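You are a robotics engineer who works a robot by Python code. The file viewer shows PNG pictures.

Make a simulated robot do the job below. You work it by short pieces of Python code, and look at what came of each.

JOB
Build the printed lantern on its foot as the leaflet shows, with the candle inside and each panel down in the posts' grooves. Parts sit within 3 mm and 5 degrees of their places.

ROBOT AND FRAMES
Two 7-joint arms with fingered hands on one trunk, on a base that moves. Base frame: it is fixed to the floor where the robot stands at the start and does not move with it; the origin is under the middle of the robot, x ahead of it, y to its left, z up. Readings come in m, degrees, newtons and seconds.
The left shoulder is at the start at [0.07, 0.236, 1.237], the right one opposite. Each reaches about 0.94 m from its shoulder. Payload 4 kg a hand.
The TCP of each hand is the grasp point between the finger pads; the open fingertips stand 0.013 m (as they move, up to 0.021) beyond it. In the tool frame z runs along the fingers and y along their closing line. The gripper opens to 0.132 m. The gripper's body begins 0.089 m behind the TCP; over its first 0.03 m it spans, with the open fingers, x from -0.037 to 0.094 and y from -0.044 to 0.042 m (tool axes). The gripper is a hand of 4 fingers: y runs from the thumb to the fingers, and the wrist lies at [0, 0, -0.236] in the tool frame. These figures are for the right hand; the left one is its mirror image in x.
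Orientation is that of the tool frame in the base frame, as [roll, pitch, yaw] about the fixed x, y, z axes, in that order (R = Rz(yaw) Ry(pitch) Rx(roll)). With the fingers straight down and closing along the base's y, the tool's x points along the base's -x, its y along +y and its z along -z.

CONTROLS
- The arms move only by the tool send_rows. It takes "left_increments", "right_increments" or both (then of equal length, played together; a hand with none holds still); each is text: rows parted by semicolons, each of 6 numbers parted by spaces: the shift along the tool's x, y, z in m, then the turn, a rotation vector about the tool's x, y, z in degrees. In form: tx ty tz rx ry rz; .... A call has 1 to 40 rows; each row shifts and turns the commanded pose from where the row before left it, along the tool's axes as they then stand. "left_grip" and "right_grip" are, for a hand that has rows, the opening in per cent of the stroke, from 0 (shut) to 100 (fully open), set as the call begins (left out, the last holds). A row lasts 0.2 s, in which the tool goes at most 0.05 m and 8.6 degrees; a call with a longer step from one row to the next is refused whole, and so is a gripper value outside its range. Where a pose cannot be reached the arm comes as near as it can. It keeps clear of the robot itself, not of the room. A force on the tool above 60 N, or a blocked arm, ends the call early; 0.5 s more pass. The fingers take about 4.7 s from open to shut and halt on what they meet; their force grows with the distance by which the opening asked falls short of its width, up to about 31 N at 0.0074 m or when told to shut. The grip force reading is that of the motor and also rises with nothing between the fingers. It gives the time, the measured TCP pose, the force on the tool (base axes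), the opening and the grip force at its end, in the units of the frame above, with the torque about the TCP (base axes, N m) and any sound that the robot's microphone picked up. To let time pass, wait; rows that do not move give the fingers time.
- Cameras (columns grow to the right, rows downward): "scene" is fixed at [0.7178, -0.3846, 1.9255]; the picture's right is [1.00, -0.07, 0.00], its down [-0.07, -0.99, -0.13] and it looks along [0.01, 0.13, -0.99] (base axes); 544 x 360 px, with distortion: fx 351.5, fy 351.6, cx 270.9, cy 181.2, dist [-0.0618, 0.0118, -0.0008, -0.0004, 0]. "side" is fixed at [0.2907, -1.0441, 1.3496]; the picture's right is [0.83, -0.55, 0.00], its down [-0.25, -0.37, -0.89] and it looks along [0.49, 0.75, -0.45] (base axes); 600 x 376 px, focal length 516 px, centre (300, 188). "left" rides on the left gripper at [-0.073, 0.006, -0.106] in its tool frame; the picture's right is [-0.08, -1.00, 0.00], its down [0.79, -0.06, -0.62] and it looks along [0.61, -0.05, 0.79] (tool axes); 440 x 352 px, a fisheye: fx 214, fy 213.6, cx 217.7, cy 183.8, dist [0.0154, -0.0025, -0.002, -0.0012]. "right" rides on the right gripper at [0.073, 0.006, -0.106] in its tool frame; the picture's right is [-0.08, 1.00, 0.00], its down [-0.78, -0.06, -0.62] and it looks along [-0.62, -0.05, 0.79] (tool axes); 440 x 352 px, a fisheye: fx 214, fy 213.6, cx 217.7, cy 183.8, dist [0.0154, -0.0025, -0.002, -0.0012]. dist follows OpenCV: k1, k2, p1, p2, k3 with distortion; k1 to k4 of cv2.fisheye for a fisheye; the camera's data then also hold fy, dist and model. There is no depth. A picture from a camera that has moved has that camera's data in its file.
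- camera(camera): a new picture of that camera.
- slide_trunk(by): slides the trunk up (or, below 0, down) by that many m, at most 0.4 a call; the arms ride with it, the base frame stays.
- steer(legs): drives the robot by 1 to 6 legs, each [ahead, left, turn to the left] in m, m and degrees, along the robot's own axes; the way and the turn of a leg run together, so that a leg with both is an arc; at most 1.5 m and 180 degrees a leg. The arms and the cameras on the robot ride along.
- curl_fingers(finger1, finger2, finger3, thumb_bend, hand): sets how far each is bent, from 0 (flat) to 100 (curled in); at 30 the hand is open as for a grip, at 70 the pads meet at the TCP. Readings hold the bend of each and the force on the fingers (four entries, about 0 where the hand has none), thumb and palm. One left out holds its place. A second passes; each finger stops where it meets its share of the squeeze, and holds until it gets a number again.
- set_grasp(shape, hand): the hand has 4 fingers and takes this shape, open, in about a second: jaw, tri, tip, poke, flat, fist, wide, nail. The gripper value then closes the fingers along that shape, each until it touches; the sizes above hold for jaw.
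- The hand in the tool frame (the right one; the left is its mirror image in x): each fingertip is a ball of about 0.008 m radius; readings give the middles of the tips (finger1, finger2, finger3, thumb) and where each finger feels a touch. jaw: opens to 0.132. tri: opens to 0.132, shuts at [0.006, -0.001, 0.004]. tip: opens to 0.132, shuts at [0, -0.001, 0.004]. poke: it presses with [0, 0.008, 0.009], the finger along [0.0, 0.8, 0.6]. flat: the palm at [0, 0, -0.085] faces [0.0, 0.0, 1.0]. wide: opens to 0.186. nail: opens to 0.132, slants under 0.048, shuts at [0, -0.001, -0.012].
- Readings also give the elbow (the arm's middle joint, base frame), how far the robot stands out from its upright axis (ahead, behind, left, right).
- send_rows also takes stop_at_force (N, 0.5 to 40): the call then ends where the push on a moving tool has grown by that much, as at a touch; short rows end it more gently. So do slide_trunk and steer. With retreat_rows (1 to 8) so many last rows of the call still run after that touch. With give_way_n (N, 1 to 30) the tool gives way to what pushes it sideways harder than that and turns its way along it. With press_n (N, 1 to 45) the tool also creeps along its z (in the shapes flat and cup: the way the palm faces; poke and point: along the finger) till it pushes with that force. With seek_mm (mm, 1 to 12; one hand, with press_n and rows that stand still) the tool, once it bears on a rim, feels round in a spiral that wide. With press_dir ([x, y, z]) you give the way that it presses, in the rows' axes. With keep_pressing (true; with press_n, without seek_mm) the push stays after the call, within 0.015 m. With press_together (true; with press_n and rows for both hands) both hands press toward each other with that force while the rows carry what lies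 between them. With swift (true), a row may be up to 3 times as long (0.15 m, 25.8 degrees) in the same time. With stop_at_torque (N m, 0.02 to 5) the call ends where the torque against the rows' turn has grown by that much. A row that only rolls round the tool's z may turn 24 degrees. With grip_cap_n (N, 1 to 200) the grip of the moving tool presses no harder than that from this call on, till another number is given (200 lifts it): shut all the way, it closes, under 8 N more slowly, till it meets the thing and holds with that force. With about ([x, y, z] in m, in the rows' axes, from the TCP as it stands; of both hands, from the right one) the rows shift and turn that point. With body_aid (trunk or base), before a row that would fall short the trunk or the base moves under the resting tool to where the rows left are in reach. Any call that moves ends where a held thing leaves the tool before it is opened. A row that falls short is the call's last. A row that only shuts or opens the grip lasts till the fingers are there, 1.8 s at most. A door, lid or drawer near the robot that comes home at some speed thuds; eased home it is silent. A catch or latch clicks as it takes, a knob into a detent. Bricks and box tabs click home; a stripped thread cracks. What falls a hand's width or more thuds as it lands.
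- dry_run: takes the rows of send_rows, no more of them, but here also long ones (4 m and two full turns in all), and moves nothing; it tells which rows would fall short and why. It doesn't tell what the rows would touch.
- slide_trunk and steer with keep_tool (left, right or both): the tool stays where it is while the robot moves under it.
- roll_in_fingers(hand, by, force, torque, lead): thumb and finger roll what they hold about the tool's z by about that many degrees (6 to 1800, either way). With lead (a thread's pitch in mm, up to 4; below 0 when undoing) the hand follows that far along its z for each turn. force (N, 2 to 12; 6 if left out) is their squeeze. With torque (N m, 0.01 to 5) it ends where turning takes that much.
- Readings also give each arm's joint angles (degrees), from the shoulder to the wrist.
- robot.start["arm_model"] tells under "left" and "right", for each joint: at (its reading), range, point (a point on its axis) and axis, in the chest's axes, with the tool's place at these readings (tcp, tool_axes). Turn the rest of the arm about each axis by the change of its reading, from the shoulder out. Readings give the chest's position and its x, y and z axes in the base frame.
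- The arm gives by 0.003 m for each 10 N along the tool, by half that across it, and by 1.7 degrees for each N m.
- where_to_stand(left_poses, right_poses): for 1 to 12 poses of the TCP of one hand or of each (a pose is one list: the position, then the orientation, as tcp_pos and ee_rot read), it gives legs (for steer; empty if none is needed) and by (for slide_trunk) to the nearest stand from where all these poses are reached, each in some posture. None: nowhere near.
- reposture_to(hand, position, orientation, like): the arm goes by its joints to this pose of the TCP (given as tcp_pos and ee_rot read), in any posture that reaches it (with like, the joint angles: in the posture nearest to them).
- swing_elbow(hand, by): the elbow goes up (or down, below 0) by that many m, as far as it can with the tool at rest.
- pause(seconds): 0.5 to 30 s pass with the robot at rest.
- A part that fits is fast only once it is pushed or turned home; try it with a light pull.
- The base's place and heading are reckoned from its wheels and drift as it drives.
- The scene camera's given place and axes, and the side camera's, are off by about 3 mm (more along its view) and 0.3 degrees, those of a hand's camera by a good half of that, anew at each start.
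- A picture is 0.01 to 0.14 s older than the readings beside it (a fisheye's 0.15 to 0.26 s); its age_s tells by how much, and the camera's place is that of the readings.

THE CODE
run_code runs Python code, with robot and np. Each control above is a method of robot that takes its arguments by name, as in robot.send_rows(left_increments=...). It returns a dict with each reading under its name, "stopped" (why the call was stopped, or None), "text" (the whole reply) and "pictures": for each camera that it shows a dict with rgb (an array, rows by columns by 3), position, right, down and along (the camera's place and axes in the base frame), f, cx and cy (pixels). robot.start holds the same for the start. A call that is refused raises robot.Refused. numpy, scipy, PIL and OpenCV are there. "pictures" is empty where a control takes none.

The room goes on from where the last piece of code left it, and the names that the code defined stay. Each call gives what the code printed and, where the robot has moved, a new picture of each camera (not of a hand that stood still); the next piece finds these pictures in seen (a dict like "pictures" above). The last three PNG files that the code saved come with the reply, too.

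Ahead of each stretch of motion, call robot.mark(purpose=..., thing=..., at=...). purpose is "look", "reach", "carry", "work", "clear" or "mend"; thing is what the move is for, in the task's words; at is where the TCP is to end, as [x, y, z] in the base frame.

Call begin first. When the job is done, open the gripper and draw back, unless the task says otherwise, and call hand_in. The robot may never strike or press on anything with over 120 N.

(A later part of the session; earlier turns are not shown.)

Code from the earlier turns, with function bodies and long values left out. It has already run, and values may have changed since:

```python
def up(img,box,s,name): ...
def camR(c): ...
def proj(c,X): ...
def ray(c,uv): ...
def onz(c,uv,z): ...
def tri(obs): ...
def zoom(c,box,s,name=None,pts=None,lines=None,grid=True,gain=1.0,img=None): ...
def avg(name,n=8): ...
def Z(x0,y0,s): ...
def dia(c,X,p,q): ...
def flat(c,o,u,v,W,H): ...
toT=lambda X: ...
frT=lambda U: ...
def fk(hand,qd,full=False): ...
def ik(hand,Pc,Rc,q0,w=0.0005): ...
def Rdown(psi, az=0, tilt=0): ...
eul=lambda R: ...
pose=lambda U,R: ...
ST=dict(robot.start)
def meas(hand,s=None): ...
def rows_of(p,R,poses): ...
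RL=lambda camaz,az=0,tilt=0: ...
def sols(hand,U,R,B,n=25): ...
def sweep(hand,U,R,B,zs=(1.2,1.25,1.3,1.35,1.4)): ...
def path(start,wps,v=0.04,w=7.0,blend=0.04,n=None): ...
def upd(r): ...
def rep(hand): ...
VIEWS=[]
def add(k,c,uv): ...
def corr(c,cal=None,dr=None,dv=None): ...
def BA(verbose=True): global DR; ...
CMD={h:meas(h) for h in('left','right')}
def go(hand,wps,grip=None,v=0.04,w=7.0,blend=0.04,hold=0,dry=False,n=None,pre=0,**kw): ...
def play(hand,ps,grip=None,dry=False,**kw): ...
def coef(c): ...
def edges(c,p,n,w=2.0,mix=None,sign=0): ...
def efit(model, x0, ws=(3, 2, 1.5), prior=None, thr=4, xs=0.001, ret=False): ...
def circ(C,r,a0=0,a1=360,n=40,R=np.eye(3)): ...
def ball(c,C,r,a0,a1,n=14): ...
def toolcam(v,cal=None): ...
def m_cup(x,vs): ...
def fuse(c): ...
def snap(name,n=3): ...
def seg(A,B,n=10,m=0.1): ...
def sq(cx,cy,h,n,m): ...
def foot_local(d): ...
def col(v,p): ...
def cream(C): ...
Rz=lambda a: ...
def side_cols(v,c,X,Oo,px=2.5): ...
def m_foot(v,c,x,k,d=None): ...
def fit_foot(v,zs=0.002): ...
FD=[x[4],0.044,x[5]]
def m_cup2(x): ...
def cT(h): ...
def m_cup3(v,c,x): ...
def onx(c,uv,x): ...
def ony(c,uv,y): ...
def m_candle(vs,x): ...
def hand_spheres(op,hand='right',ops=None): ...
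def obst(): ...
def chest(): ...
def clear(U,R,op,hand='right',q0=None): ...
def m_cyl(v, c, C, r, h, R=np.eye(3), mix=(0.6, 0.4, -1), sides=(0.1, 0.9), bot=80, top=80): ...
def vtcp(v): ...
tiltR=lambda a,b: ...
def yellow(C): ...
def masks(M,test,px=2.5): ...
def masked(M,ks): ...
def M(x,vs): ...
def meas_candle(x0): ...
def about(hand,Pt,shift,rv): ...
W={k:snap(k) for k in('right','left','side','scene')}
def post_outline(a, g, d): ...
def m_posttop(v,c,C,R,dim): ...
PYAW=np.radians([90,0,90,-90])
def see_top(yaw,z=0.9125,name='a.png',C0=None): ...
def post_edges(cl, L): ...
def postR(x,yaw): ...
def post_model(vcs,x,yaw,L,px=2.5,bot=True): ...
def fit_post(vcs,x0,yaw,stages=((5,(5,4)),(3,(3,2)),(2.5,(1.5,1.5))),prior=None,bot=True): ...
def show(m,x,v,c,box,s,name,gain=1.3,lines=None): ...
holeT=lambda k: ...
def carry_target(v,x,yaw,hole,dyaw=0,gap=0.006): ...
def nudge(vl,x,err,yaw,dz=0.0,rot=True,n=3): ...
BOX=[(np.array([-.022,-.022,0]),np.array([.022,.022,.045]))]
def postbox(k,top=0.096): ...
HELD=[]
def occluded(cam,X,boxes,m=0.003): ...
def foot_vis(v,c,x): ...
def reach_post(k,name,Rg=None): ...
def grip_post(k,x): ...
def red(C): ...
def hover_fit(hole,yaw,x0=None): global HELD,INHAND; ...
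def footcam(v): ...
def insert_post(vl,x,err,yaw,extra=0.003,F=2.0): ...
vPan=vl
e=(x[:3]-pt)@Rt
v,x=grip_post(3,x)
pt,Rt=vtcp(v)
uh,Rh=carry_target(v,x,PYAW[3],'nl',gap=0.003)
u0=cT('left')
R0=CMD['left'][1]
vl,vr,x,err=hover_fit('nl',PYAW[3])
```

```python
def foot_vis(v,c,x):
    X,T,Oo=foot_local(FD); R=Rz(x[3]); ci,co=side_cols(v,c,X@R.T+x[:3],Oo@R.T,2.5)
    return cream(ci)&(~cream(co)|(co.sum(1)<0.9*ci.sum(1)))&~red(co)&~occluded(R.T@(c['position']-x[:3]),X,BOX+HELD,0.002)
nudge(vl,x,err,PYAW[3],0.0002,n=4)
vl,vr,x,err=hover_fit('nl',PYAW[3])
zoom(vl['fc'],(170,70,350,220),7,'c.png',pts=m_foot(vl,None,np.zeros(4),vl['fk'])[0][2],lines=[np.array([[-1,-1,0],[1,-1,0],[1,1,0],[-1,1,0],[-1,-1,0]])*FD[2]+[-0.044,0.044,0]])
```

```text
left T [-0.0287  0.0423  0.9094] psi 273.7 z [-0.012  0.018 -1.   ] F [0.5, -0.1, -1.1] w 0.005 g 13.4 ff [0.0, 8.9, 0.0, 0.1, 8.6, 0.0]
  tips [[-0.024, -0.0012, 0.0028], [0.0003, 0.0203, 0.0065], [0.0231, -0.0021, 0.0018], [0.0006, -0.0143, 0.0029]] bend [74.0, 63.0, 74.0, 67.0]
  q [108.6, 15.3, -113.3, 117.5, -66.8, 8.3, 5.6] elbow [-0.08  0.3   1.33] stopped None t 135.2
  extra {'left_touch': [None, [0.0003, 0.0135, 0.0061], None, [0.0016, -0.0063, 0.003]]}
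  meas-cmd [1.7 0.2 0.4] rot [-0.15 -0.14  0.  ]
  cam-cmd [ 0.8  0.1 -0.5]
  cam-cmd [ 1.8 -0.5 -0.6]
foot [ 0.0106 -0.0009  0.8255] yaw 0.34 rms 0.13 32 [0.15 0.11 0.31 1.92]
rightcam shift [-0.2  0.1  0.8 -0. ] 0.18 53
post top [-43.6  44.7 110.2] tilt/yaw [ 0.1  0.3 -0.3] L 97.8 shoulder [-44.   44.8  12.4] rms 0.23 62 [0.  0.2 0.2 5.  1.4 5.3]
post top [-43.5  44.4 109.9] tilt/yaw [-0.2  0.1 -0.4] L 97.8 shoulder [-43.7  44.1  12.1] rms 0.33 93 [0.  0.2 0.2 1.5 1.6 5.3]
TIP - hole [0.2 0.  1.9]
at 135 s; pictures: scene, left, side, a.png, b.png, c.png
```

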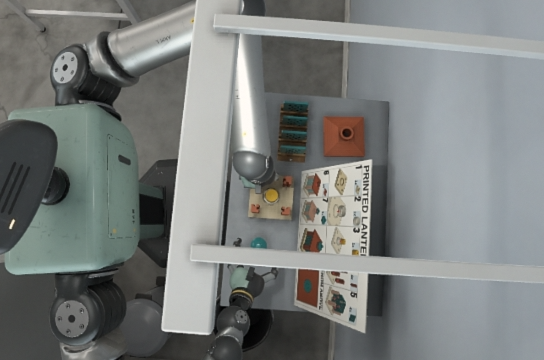

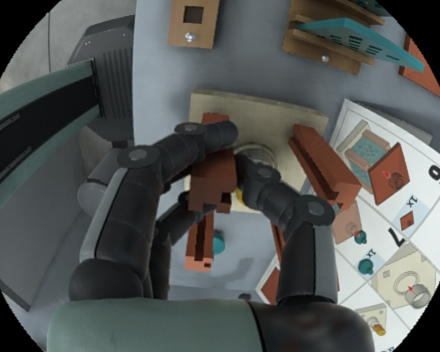

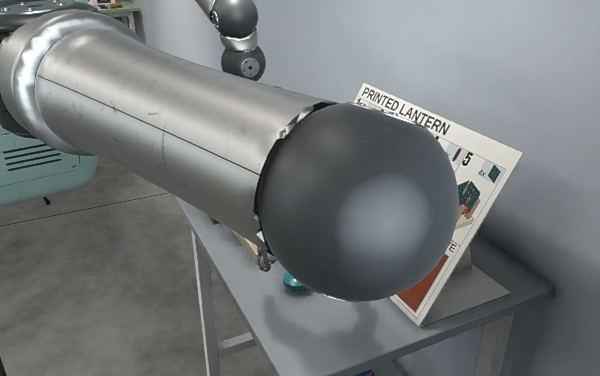

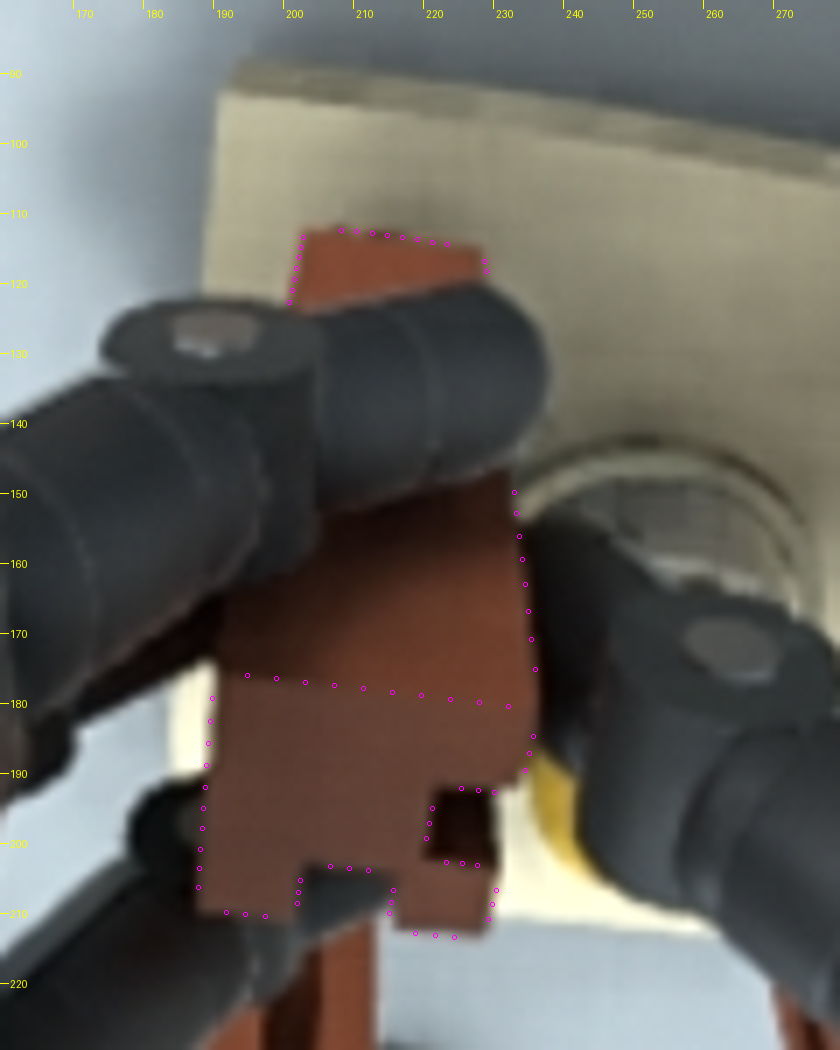

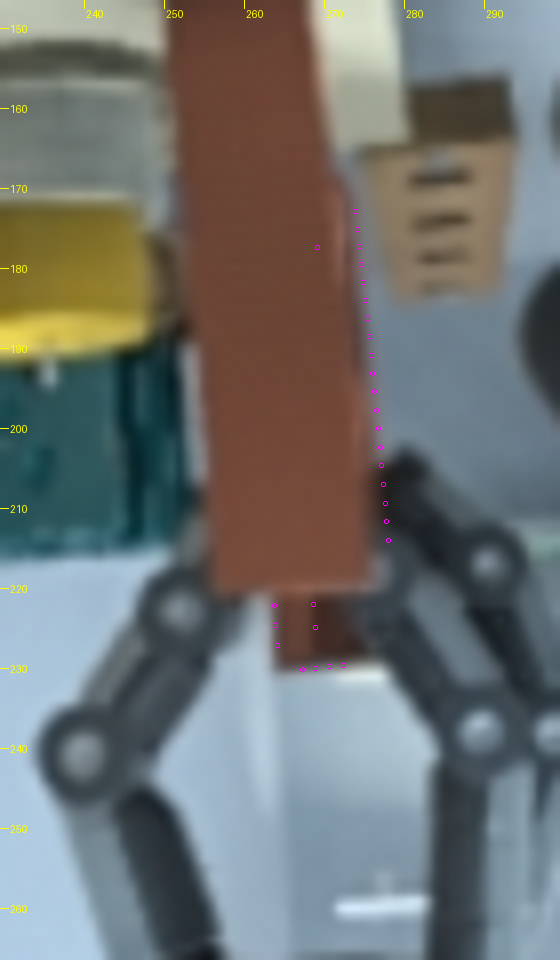

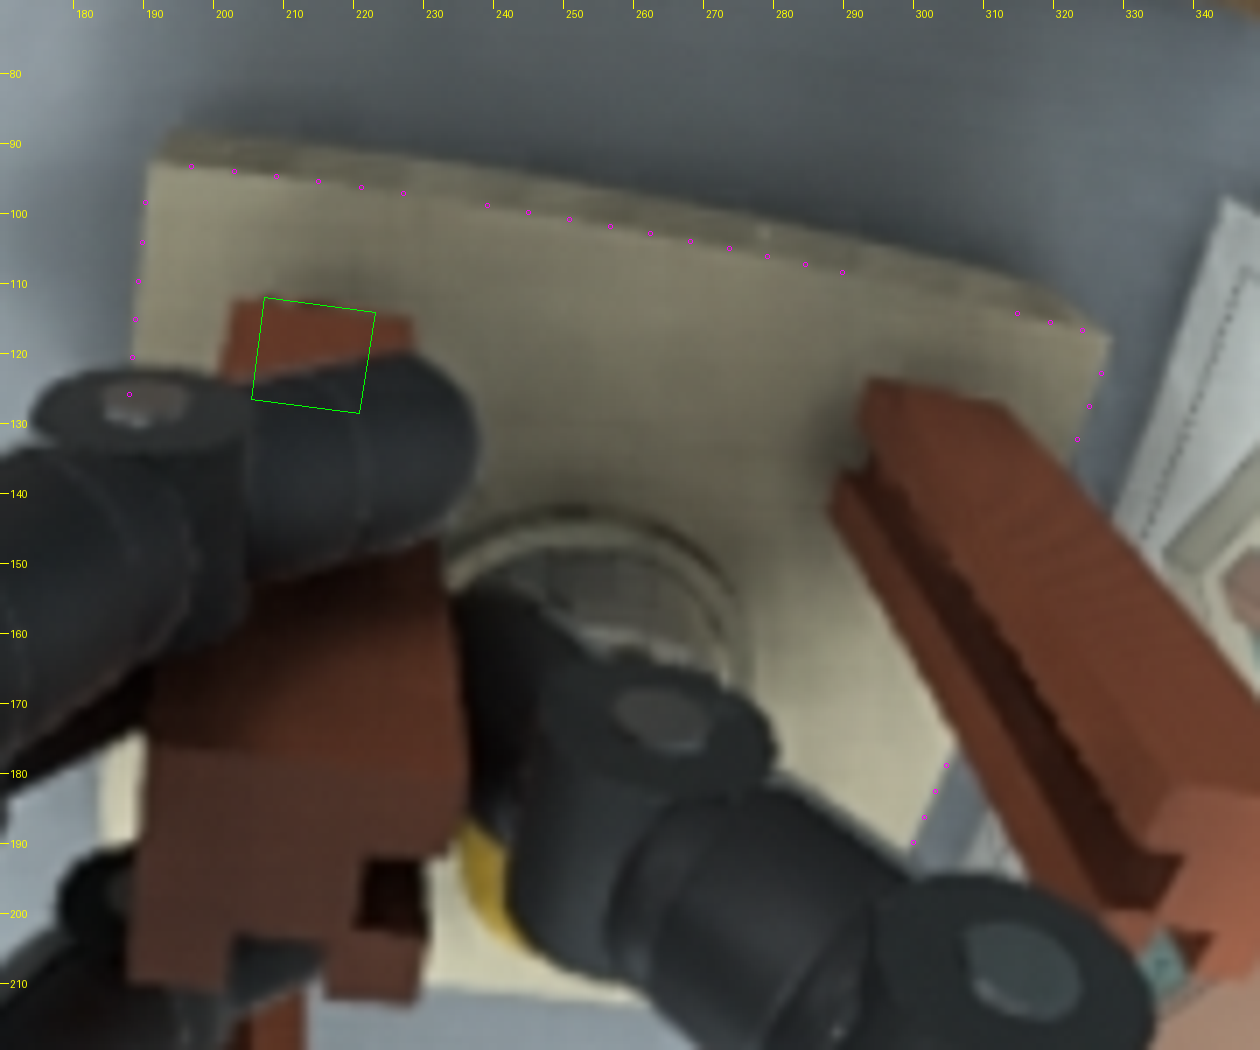

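```python
insert_post(vl,x,[0.0001,0.0004,err[2]],PYAW[3]); vl,vr,x,err=hover_fit('nl',PYAW[3])
zoom(W['left'],(270,30,390,185),9,'b.png'); zoom(vPan,(270,80,440,250),7,'c.png')
```

```text
left T [-0.03    0.0415  0.8942] psi 273.5 z [-0.01   0.019 -1.   ] F [0.8, 0.0, -0.2] w 0.005 g 12.8 ff [0.0, 9.3, 0.0, 0.0, 9.3, 0.0]
  tips [[-0.024, -0.0012, 0.0028], [0.0003, 0.0203, 0.0065], [0.0231, -0.0021, 0.0018], [0.0002, -0.0138, 0.0036]] bend [74.0, 63.0, 74.0, 67.0]
  q [107.0, 14.8, -114.3, 117.0, -66.2, 6.4, 5.4] elbow [-0.07  0.29  1.32] stopped stopped in row 11 (left hand): the force on the tool changed by as much as was asked; the commanded pose now lies on the row's line, as far along as the tool got t 138.1
  extra {'left_touch': [None, [0.0001, 0.014, 0.0065], None, [0.0012, -0.0083, 0.0043]], 'stopped in row 11 (left hand)': "the force on the tool changed by as much as was asked; the commanded pose now lies on the row's line, as far along as the tool got"}
  meas-cmd [ 0.5 -0.2  2.1] rot [-0.14 -0.24 -0.2 ]
  CMD reset
went down 15.2 of 13.9 mm
  cam-cmd [ 0.5  0.5 -0.4]
  cam-cmd [ 1.9 -0.4 -0.7]
foot [ 0.0101 -0.0023  0.8248] yaw -0.16 rms 0.23 34 [0.12 0.11 0.28 1.7 ]
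rightcam shift [-0.3  0.1  1.  -0. ] 0.15 52
post top [-43.5  45.4  96.3] tilt/yaw [-0.6  0.6 -0.1] L 97.8 shoulder [-44.5  44.3  -1.5] rms 0.23 62 [0.  0.2 0.2 5.8 1.4 5.2]
post top [-43.5  45.1  95.9] tilt/yaw [-0.9  0.5 -0.3] L 97.8 shoulder [-44.3  43.7  -1.9] rms 0.38 97 [0.  0.1 0.2 1.7 1.7 5.1]
TIP - hole [ -0.4  -0.5 -12.1]
at 138 s; pictures: scene, left, side, a.png, b.png, c.png
```

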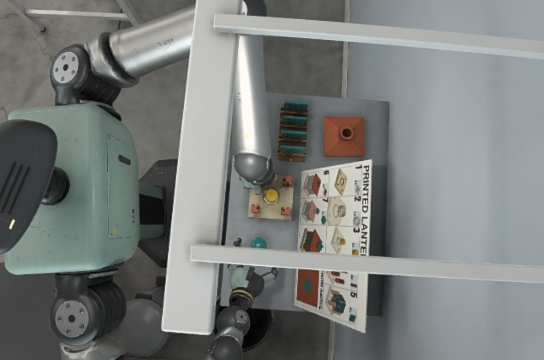

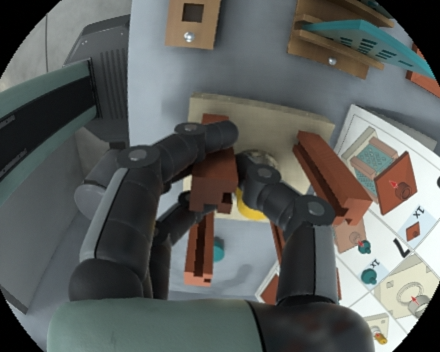

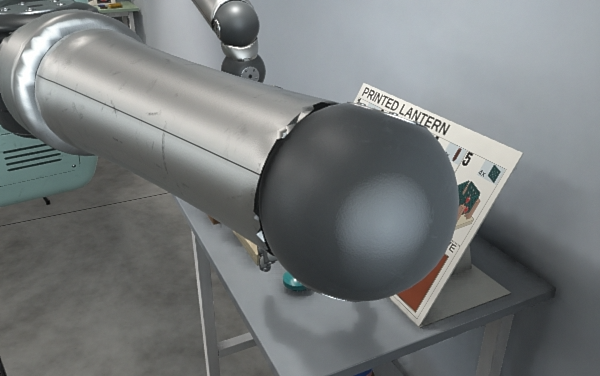

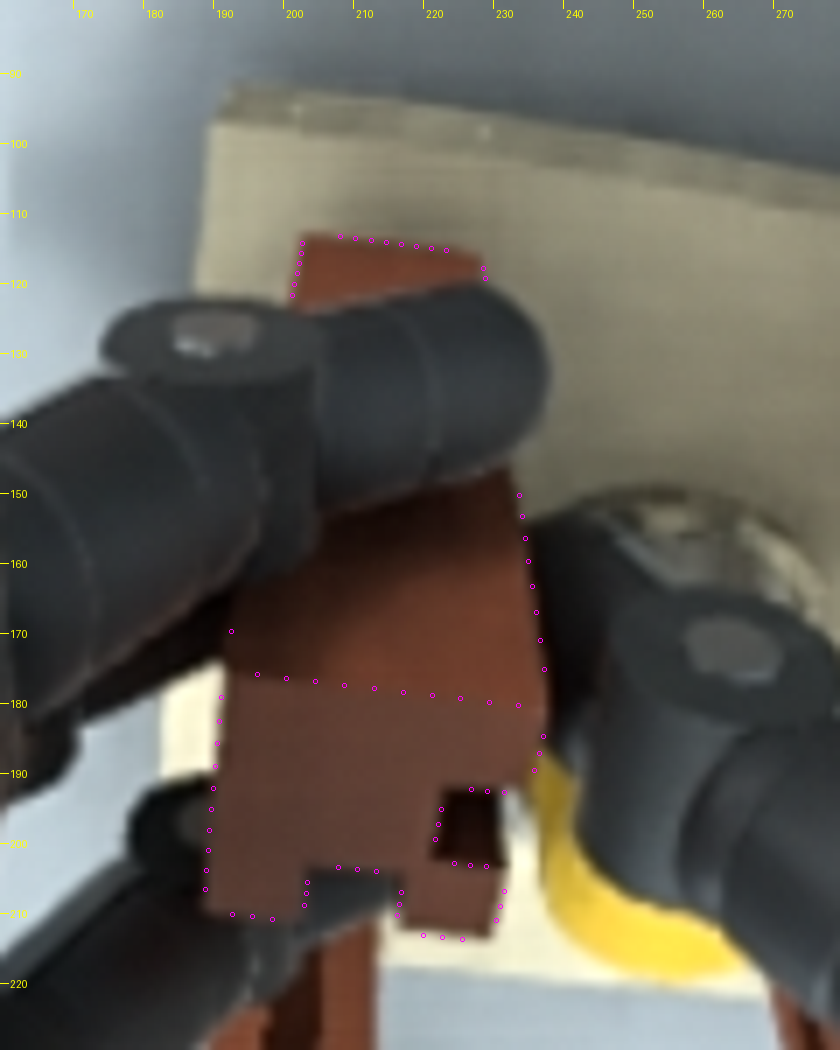

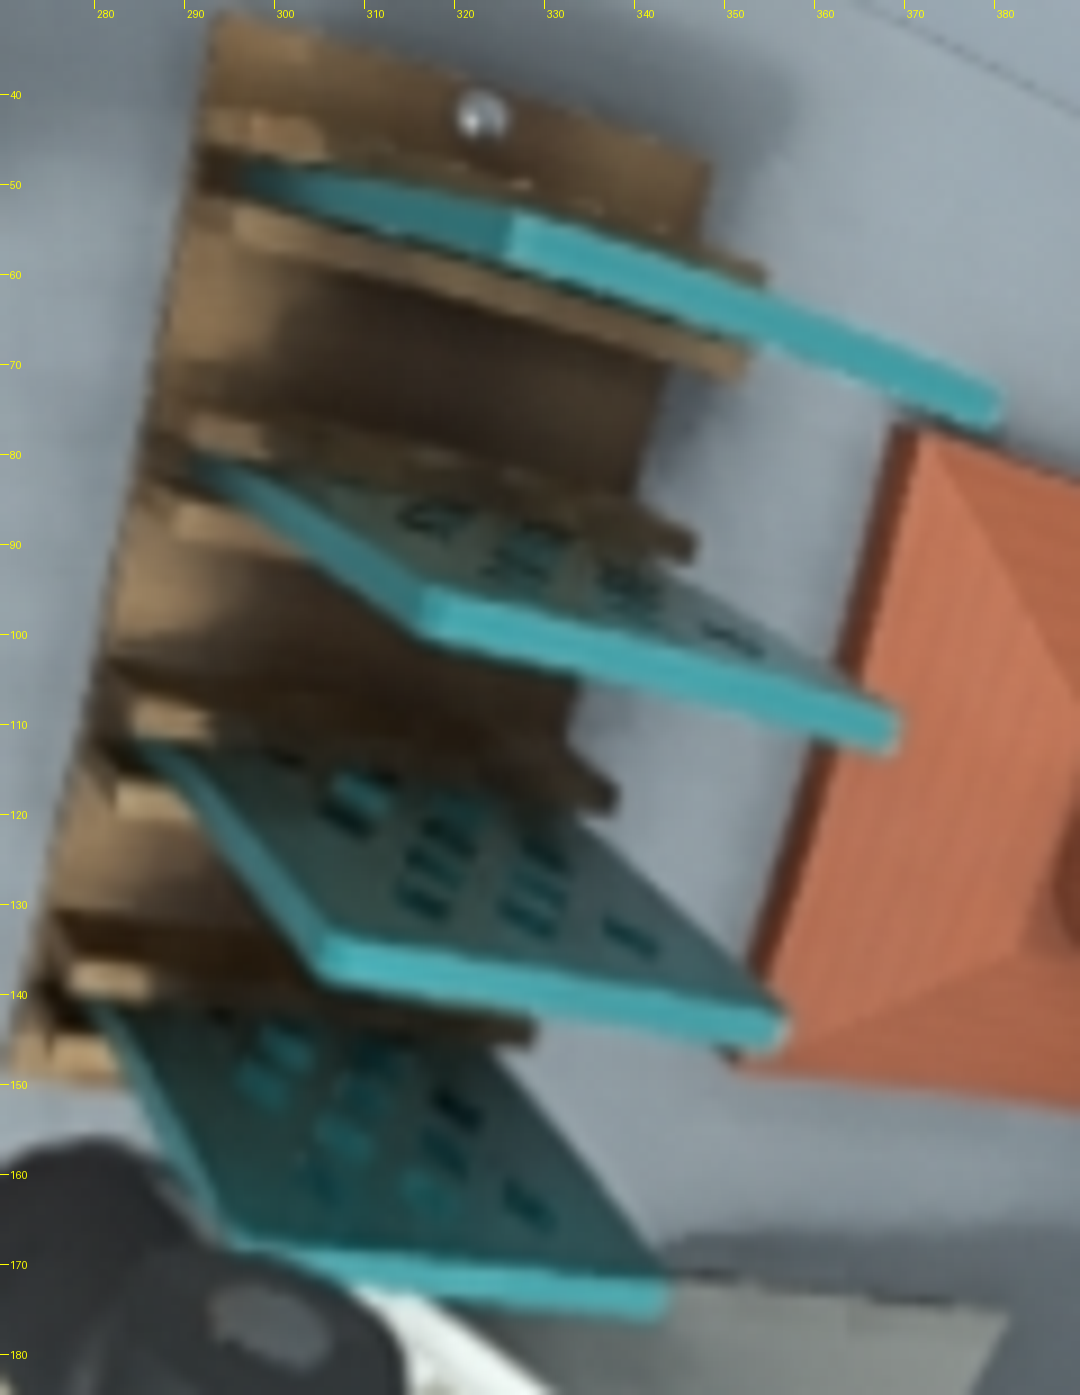

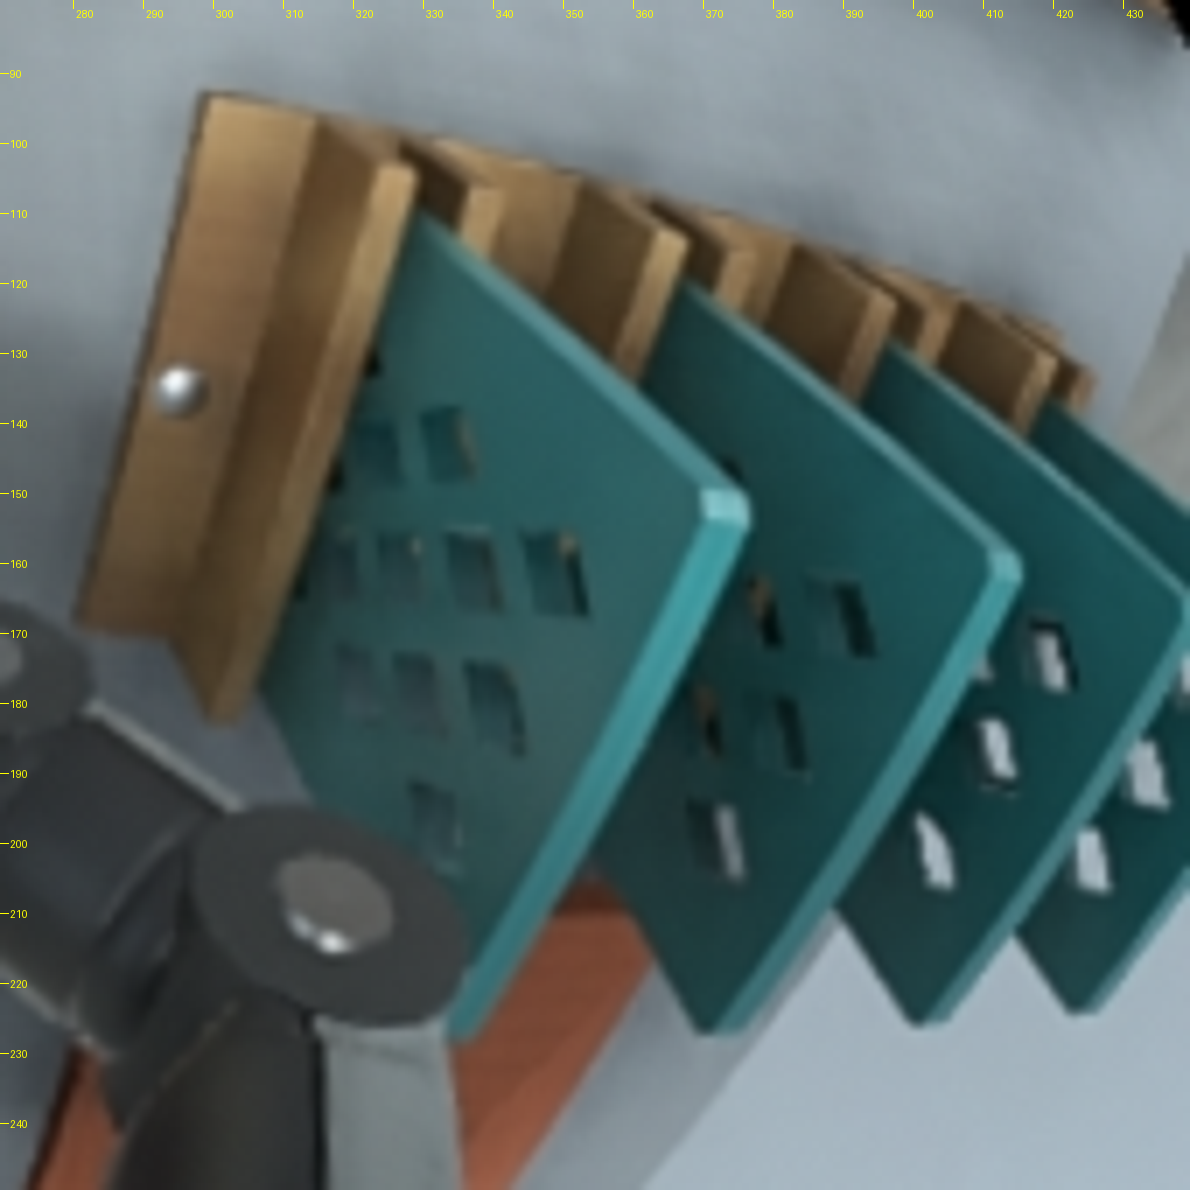

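```python
BOX.append(postbox('nl'))
def teal(C): return (C[:,1]>1.25*C[:,0])&(C[:,1]-C[:,0]>12)&((C[:,2]-C[:,1])<0.45*(C[:,1]-C[:,0]))
TEALMIX=(-1,1.8,-0.8)
PN=np.array([0.038,0.0025,0.095])   # half width, half thickness, height
def box_edges(cl,dim):
    # unit box: x,y in [-1,1], z in [-1,0]
    lo=np.array([-1,-1,-1.]);hi=np.array([1,1,0.]); cu=cl/dim; E=[]
    for ax in range(3):
        a,b=[k for k in range(3) if k!=ax]
        for sa in(-1,1):
            for sb in(-1,1):
                pa=hi[a] if sa>0 else lo[a]; pb=hi[b] if sb>0 else lo[b]; va=(cu[a]-pa)*sa>0; vb=(cu[b]-pb)*sb>0
                if not(va or vb) or ax==1: continue
                A=np.zeros(3);A[a]=pa;A[b]=pb;Bq=A.copy();A[ax]=lo[ax];Bq[ax]=hi[ax]; o=np.zeros(3);o[a]=sa;o[b]=sb
                X,T=seg(A,Bq,26,0.05); E.append((X,T,np.tile(o,(26,1)),'int' if va and vb else 'sil'))
    return E
def panel_model(vcs,x,yaw,px=2.0,boxes=()):
    R=postR(x,yaw); dim=x[6:9] if len(x)>6 else PN; items=[]
    for v,c in vcs:
        for X,T,Oo,kind in box_edges(R.T@(c['position']-x[:3]),dim):
            Xw=(X*dim)@R.T+x[:3]; p=proj(c,Xw); tg=proj(c,Xw+1e-4*T@R.T)-p; n=np.stack([tg[:,1],-tg[:,0]],1); n/=np.linalg.norm(n,axis=1)[:,None]; n*=np.where(((proj(c,Xw+1e-4*Oo@R.T)-p)*n).sum(1)>0,1,-1)[:,None]
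            ci,co=col(v,p-min(px,2.5)*n),col(v,p+px*n); free=~occluded(c['position'],Xw,boxes,0.001)
            if kind=='sil':
                k=teal(ci)&~teal(co)&free
                if k.any(): items.append((v,c,X[k],T[k],Oo[k],dict(mix=TEALMIX,sign=-1,thr=2.5)))
            k=teal(ci)&teal(co)&free&(np.abs(ci.sum(1)-co.sum(1))>0.22*np.maximum(ci.sum(1),co.sum(1)))
            if k.any() and v['name']=='left': items.append((v,c,X[k],T[k],Oo[k],dict(wt=0.7,w=2)))
    def model(y):
        R=postR(y,yaw); d=y[6:9] if len(y)>6 else PN
        return [(v,c,(X*d)@R.T+y[:3],T@R.T,dict(o,out=Oo@R.T)) for v,c,X,T,Oo,o in items]
    return model
def fit_panel(vcs,x0,yaw,stages=((4,(4,3)),(2.5,(2,2)),(2,(1.5,1.2))),prior=None,boxes=()):
    x=np.array(x0,float)
    for px,ws in stages:
        m=panel_model(vcs,x,yaw,px,boxes); x,i=efit(m,x,ws=ws,prior=prior)
    R=postR(x,yaw); print('panel top',(x[:3]*1e3).round(1),'tilt/yaw',np.degrees(x[3:6]).round(1),'bottom',((x[:3]-PN[2]*R[:,2])*1e3).round(1),(x[6:]*1e3).round(2),'rms %.2f'%i['rms'],i['n'],(i['sg']*1e3).round(1))
    return x,m
bx=BOX; BOX=BOX[:1]; footcam(W['left']); BOX=bx
vcs=[(v,v['fc']) for v in(W['left'],vPan,vl)]
x,m=fit_panel(vcs,[0.056,0.1455,0.073,0,0,0]+list(PN),0,prior=lambda x:[(x[8]-0.095)/1e-5])
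PN=x[6:9].copy(); PANEL=[x[:6]]; pts=[[e[2] for e in m(x) if e[0] is v] for v in(W['left'],vPan)]
for k in(1,2,3):
    x,m=fit_panel(vcs[:2],PANEL[0]+[0,0.044*k,0,0,0,0],0,prior=lambda x:np.r_[x[3:5]/0.01,(x[2]-PANEL[0][2])/0.0003]); PANEL.append(x)
    for j,v in enumerate((W['left'],vPan)): pts[j]+=[e[2] for e in m(x) if e[0] is v]
zoom(W['left']['fc'],(270,30,390,185),8,'b.png',pts=np.vstack(pts[0])); zoom(vPan['fc'],(270,80,440,250),6,'c.png',pts=np.vstack(pts[1]))
print('holes',(ony(vPan['fc'],[Z(270,80,7)(*p) for p in[(590,617),(523,532),(572,533),(528,755),(462,872)]],PANEL[0][1]-PN[1])-PANEL[0][:3]).round(4))
```

```text
foot [ 0.0104 -0.0017  0.8235] yaw 0.04 rms 0.33 121 [0.13 0.42 0.43 2.26]
panel top [ 55.1 146.   74. ] tilt/yaw [ 0.1  0.1 -0.1] bottom [ 55.  146.2 -21. ] [37.84  2.84 95.  ] rms 0.36 255 [0.1 0.  0.1 1.5 2.2 1.4 0.1 0.  0. ]
panel top [ 55.  192.2  74. ] tilt/yaw [ 0.9  0.1 -0.2] bottom [ 54.8 193.7 -21. ] [] rms 0.23 202 [0.1 0.1 0.1 2.4 2.1 1.9]
panel top [ 54.1 238.2  73.9] tilt/yaw [-0.4 -0.4 -1.2] bottom [ 54.8 237.6 -21.1] [] rms 0.27 193 [0.2 0.1 0.1 2.1 2.9 2.3]
panel top [ 54.  284.3  73.7] tilt/yaw [ 0.2 -0.6 -0.1] bottom [ 54.9 284.6 -21.3] [] rms 0.15 147 [0.2 0.1 0.2 1.2 4.6 1.5]
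holes [[-0.0183 -0.0028 -0.0097]
 [-0.0184 -0.0028 -0.0262]
 [-0.0233 -0.0028 -0.018 ]
 [-0.0006 -0.0028 -0.0092]
 [ 0.0175 -0.0028 -0.0102]]
at 138 s; pictures: b.png, c.png
```

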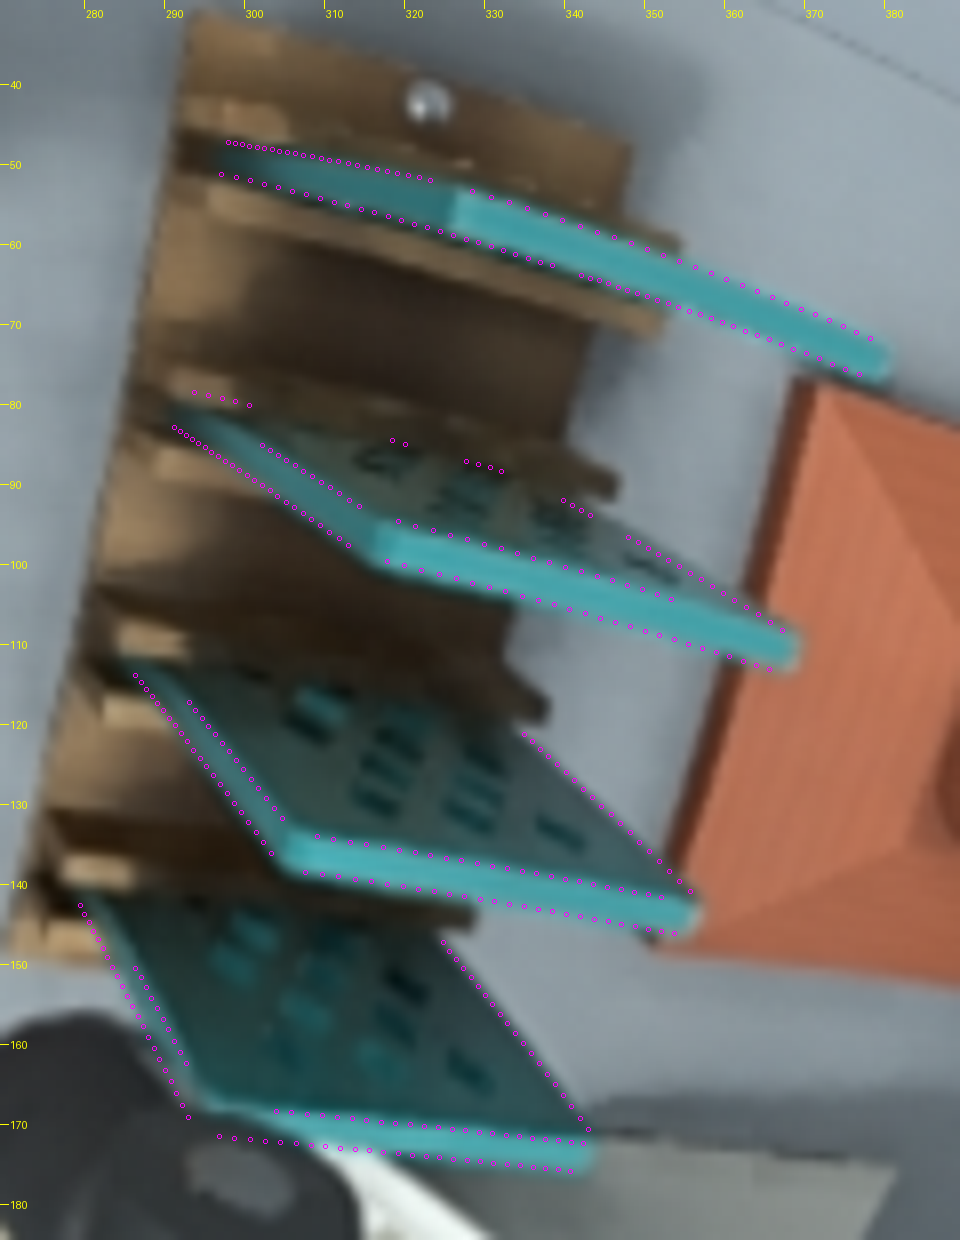

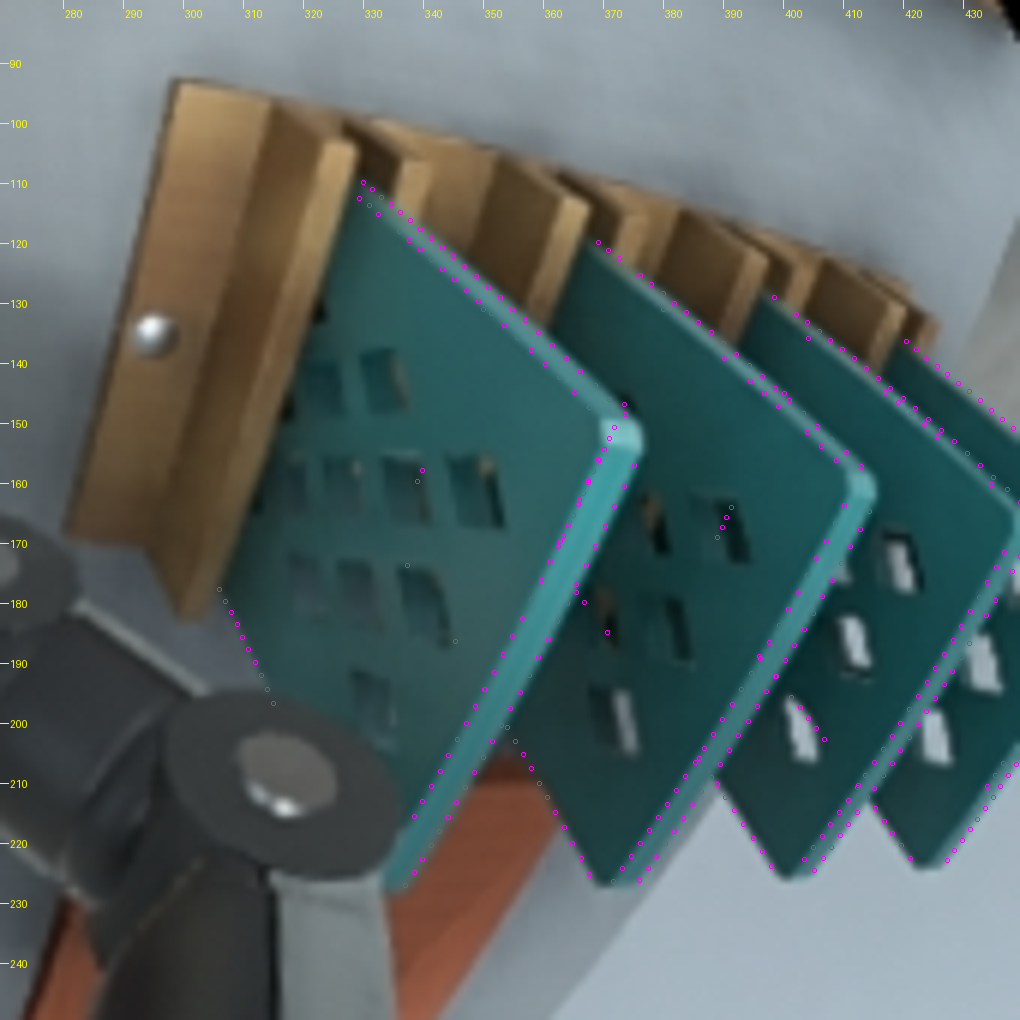

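```python
PN=np.array([0.0377,0.0027,0.095]); FOOT=np.array([0.010,-0.002,0.8248,np.radians(-0.06)])
def reach_panel(k,name,zup=0.962,thing='placed post',op=0.044):
    P0=FOOT[:3]+PANEL[k][:3]; ug=P0+[0,0,-0.0035]; Rg=RL(179.8+np.degrees(PANEL[k][5])); u0=cT('left'); R0=CMD['left'][1]
    robot.mark(purpose='clear',thing=thing,at=[float(t) for t in frT([u0[0],u0[1],zup])])
    if op: go('left',[],hold=1,grip=op)
    if op and op>0.03:
        go('left',[([u0[0],u0[1],0.944],R0)],v=0.025)
    robot.mark(purpose='reach',thing=name,at=[float(t) for t in frT(ug)])
    go('left',[([u0[0],u0[1],zup],R0),([ug[0],ug[1],0.95],Rg),(ug,Rg)],v=0.03,w=8,blend=0.025,grip=0.024)
    return see_panel(list(P0)+[0,0,0])
def see_panel(x0):
    v=snap('left'); c=corr(v); pt,Rt=vtcp(v)
    x,m=fit_panel([(v,c)],x0,0,stages=((6,(6,4)),(4,(3,3)),(2.5,(2,2)),(2,(1.5,1.2))),prior=lambda x:[x[4]/0.003,(x[2]-x0[2])/0.0007,(x[0]-x0[0])/0.001])
    print('in tool',((x[:3]-pt)@Rt*1e3).round(1)); R=postR(x,0)
    show(m,x,v,c,(150,50,290,240),7,'a.png',lines=[(np.array([[-1,-1,0],[1,-1,0],[1,1,0],[-1,1,0],[-1,-1,0]])*PN)@R.T+x[:3]]); return v,x
v,x=reach_panel(0,'first panel')
```

```text
left T [-0.03    0.0415  0.8943] psi 273.5 z [-0.01   0.019 -1.   ] F [0.5, 0.6, 0.0] w 0.0449 g 0.2 ff [0.0, 0.1, 0.0, 0.0, 0.0, 0.1]
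  tips [[-0.0233, 0.0295, 0.0052], [0.0, 0.0332, 0.0052], [0.0235, 0.0305, 0.0048], [-0.0005, -0.0319, 0.0048]] bend [57.0, 54.0, 57.0, 57.0]
  q [107.0, 14.8, -114.3, 117.0, -66.2, 6.5, 5.4] elbow [-0.07  0.29  1.32] stopped None t 140.0
  extra {'left_mean force': [-0.09, -0.17, 0.09], 'right_mean force': [0.16, -0.07, -0.14]}
  meas-cmd [0.  0.  0.1] rot [-0.14 -0.24 -0.2 ]
left T [-0.0291  0.0427  0.9439] psi 273.6 z [-0.008  0.017 -1.   ] F [0.3, -0.8, -0.1] w 0.0439 g 0.0 ff [0.0, 0.0, 0.1, 0.1, 0.0, 0.0]
  tips [[-0.0233, 0.0295, 0.0052], [0.0008, 0.0302, 0.0047], [0.0235, 0.0305, 0.0048], [-0.0005, -0.0319, 0.0048]] bend [57.0, 57.0, 57.0, 57.0]
  q [111.8, 16.6, -109.9, 118.8, -69.3, 12.4, 6.2] elbow [-0.09  0.3   1.35] stopped None t 141.4
  meas-cmd [ 1.   1.1 -0.1] rot [-0.24 -0.34 -0.1 ]
left T [0.0643 0.146  0.896 ] psi 359.9 z [ 0.005  0.003 -1.   ] F [-0.1, 0.1, -0.4] w 0.0244 g 0.1 ff [0.0, 0.1, 0.1, 0.0, 0.1, 0.1]
  tips [[-0.023, 0.0195, 0.0052], [0.0001, 0.0204, 0.0055], [0.0231, 0.0201, 0.005], [0.0002, -0.0204, 0.0027]] bend [63.0, 63.0, 63.0, 63.0]
  q [104.8, 26.9, -115.5, 102.2, -69.1, 8.5, 65.9] elbow [-0.1   0.36  1.31] stopped None t 144.9
  meas-cmd [-0.8  2.   0.7] rot [ 0.2  -0.3   0.25]
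  cam-cmd [-0.5  1.4  0.4]
panel top [ 65.3 143.6 898.8] tilt/yaw [ 0.3 -0.1 -0.2] bottom [ 65.5 144.1 803.8] [] rms 0.35 99 [0.5 0.1 0.7 1.1 3.5 1.6]
in tool [ 0.7  2.3 -2.8]
at 145 s; pictures: scene, left, side, a.png
```

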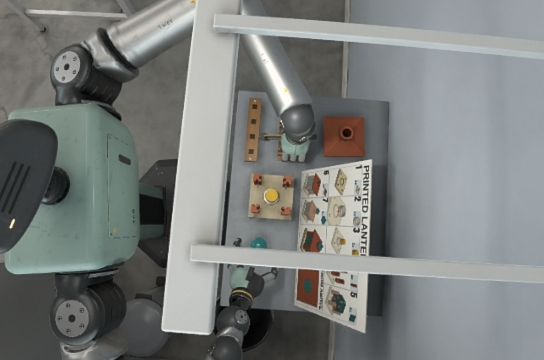

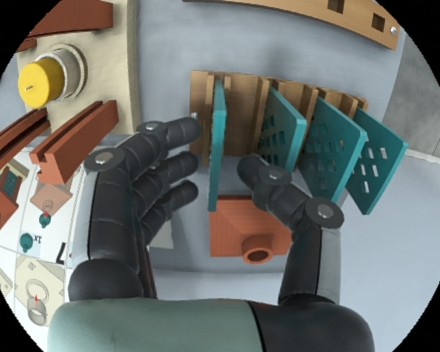

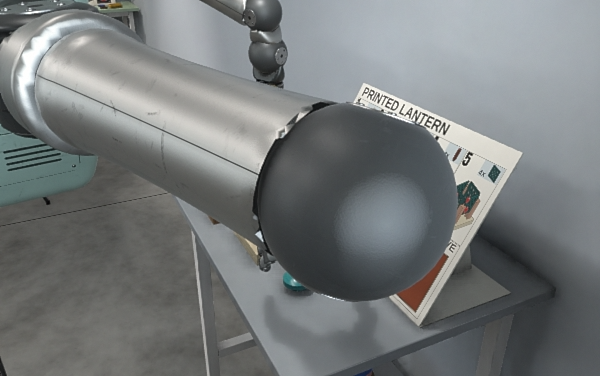

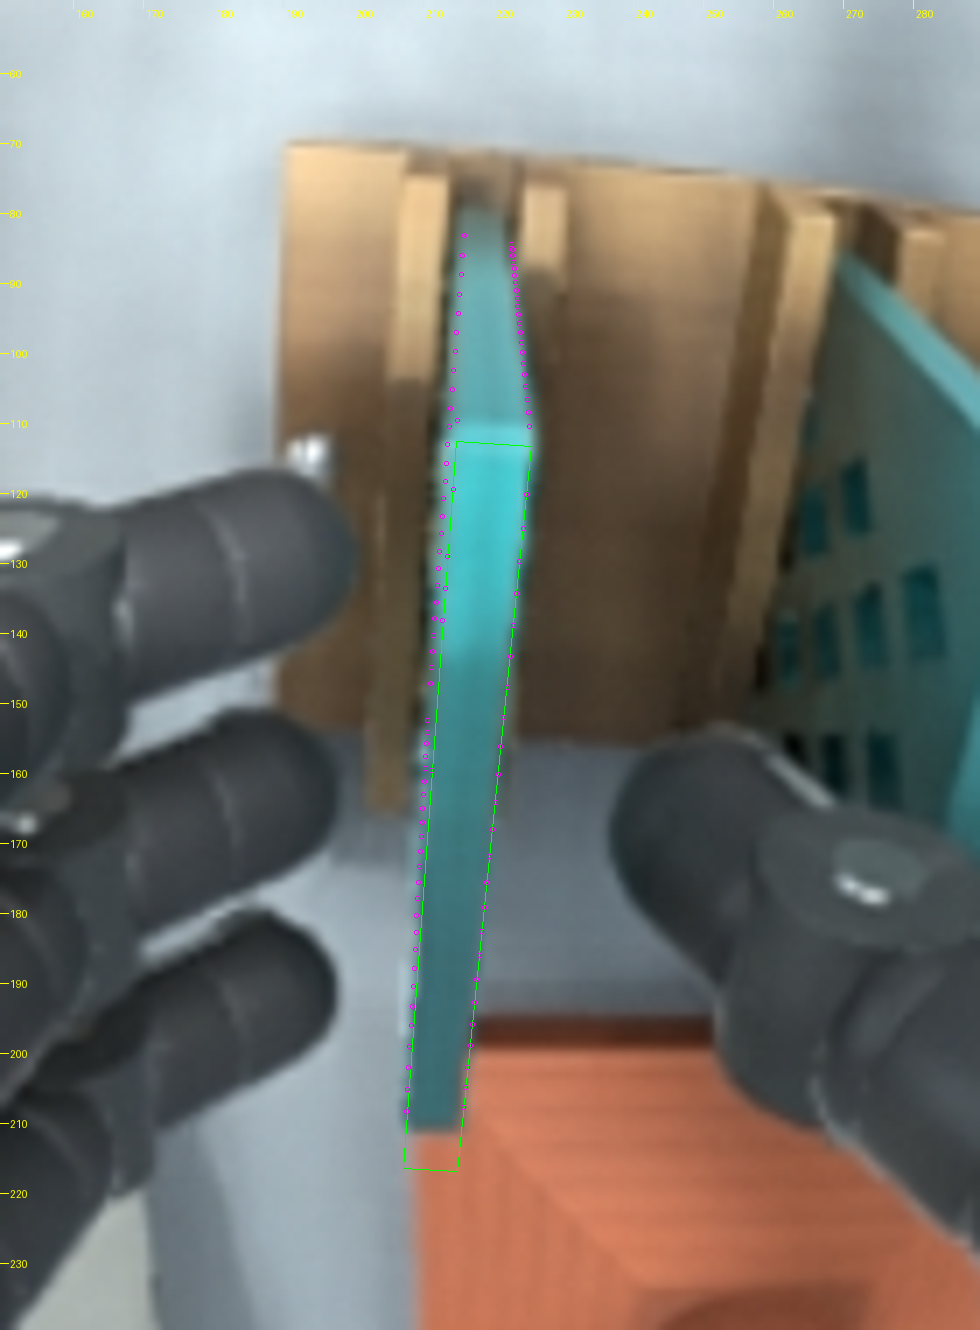

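```python
c=corr(v); vr=snap('right'); footcam(vr)
for k in(1,2,3):
    x0=np.r_[FOOT[:3]+PANEL[k][:3],PANEL[k][3:6],PN]
    y,m=fit_panel([(v,c)],x0,0,prior=lambda y:np.r_[(y[3:6]-x0[3:6])/0.005,(y[1]-x0[1])/0.0005,(y[7:]-x0[7:])/1e-5])
allv=[u for u in VIEWS if u['name']=='left' and not u.get('pre') and np.linalg.norm(toT(u['tcp'][0])[:2]-[-0.062,0.2])<0.1 and u['tcp'][0][2]<0.95]
for k in(0,1,2,3):
    x0=np.r_[FOOT[:3]+PANEL[k][:3],PANEL[k][3:6],PN]
    y,m=fit_panel([(u,corr(u)) for u in allv+[vPan]+([v] if k else [])],x0,0,prior=lambda y:[(y[8]-x0[8])/1e-5])
show(m,y,v,c,(240,60,420,230),7,'a.png')
zoom(v,(200,70,240,220),9,'b.png',gain=1.2)
zoom(vr['fc'],(195,190,275,260),12,'c.png',gain=1.3,lines=[np.array([[-1,0,0],[1,0,0]])*PN+PANEL[0][:3]])
```

```text
cam-cmd [ 1.8 -0.4 -0.5]
rightcam shift [-0.3  0.1  0.9  0. ] 0.14 53
panel top [1681.4  190.2  926.1] tilt/yaw [ 0.7 -0.5  0.2] bottom [1682.2  191.3  831.2] [1658.08    2.7    95.  ] rms 0.11 46 [7.6207e+03 5.0000e-01 2.4120e+03 7.3000e+00 1.6300e+01 1.2600e+01
 7.6314e+03 0.0000e+00 0.0000e+00]
panel top [ 66.2 236.1 900.7] tilt/yaw [-0.1  0.1 -0.7] bottom [ 66.  235.9 805.7] [37.85  2.7  95.  ] rms 0.29 66 [0.5 0.5 0.6 7.6 4.  9.4 0.4 0.  0. ]
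panel top [ 64.  282.3 888.1] tilt/yaw [ 0.2 -0.6 -0.1] bottom [ 64.9 282.6 793.2] [37.04  2.7  95.  ] rms 0.09 18 [ 1.3  0.5 30.1  5.   5.   5.   0.3  0.   0. ]
panel top [ 66.1 143.9 897.9] tilt/yaw [ 0.5  0.4 -0.7] bottom [ 65.5 144.8 803. ] [37.55  3.   95.  ] rms 0.44 530 [0.1 0.  0.  1.4 1.6 1.2 0.1 0.  0. ]
panel top [ 65.9 190.  898.1] tilt/yaw [-0.   0.1 -0.5] bottom [ 65.7 190.  803.1] [37.62  2.88 95.  ] rms 0.45 656 [0.1 0.  0.  0.9 1.4 0.9 0.1 0.  0. ]
panel top [ 65.4 236.1 898.2] tilt/yaw [-0.3 -0.  -0.3] bottom [ 65.5 235.6 803.2] [37.73  2.82 95.  ] rms 0.43 637 [0.1 0.  0.1 0.9 1.6 0.8 0.1 0.  0. ]
panel top [ 65.2 282.1 898.8] tilt/yaw [ 0.1  0.1 -0.1] bottom [ 65.  282.2 803.8] [37.87  2.91 95.  ] rms 0.49 505 [0.1 0.  0.1 0.9 2.  0.8 0.1 0.  0. ]
at 145 s; pictures: a.png, b.png, c.png
```

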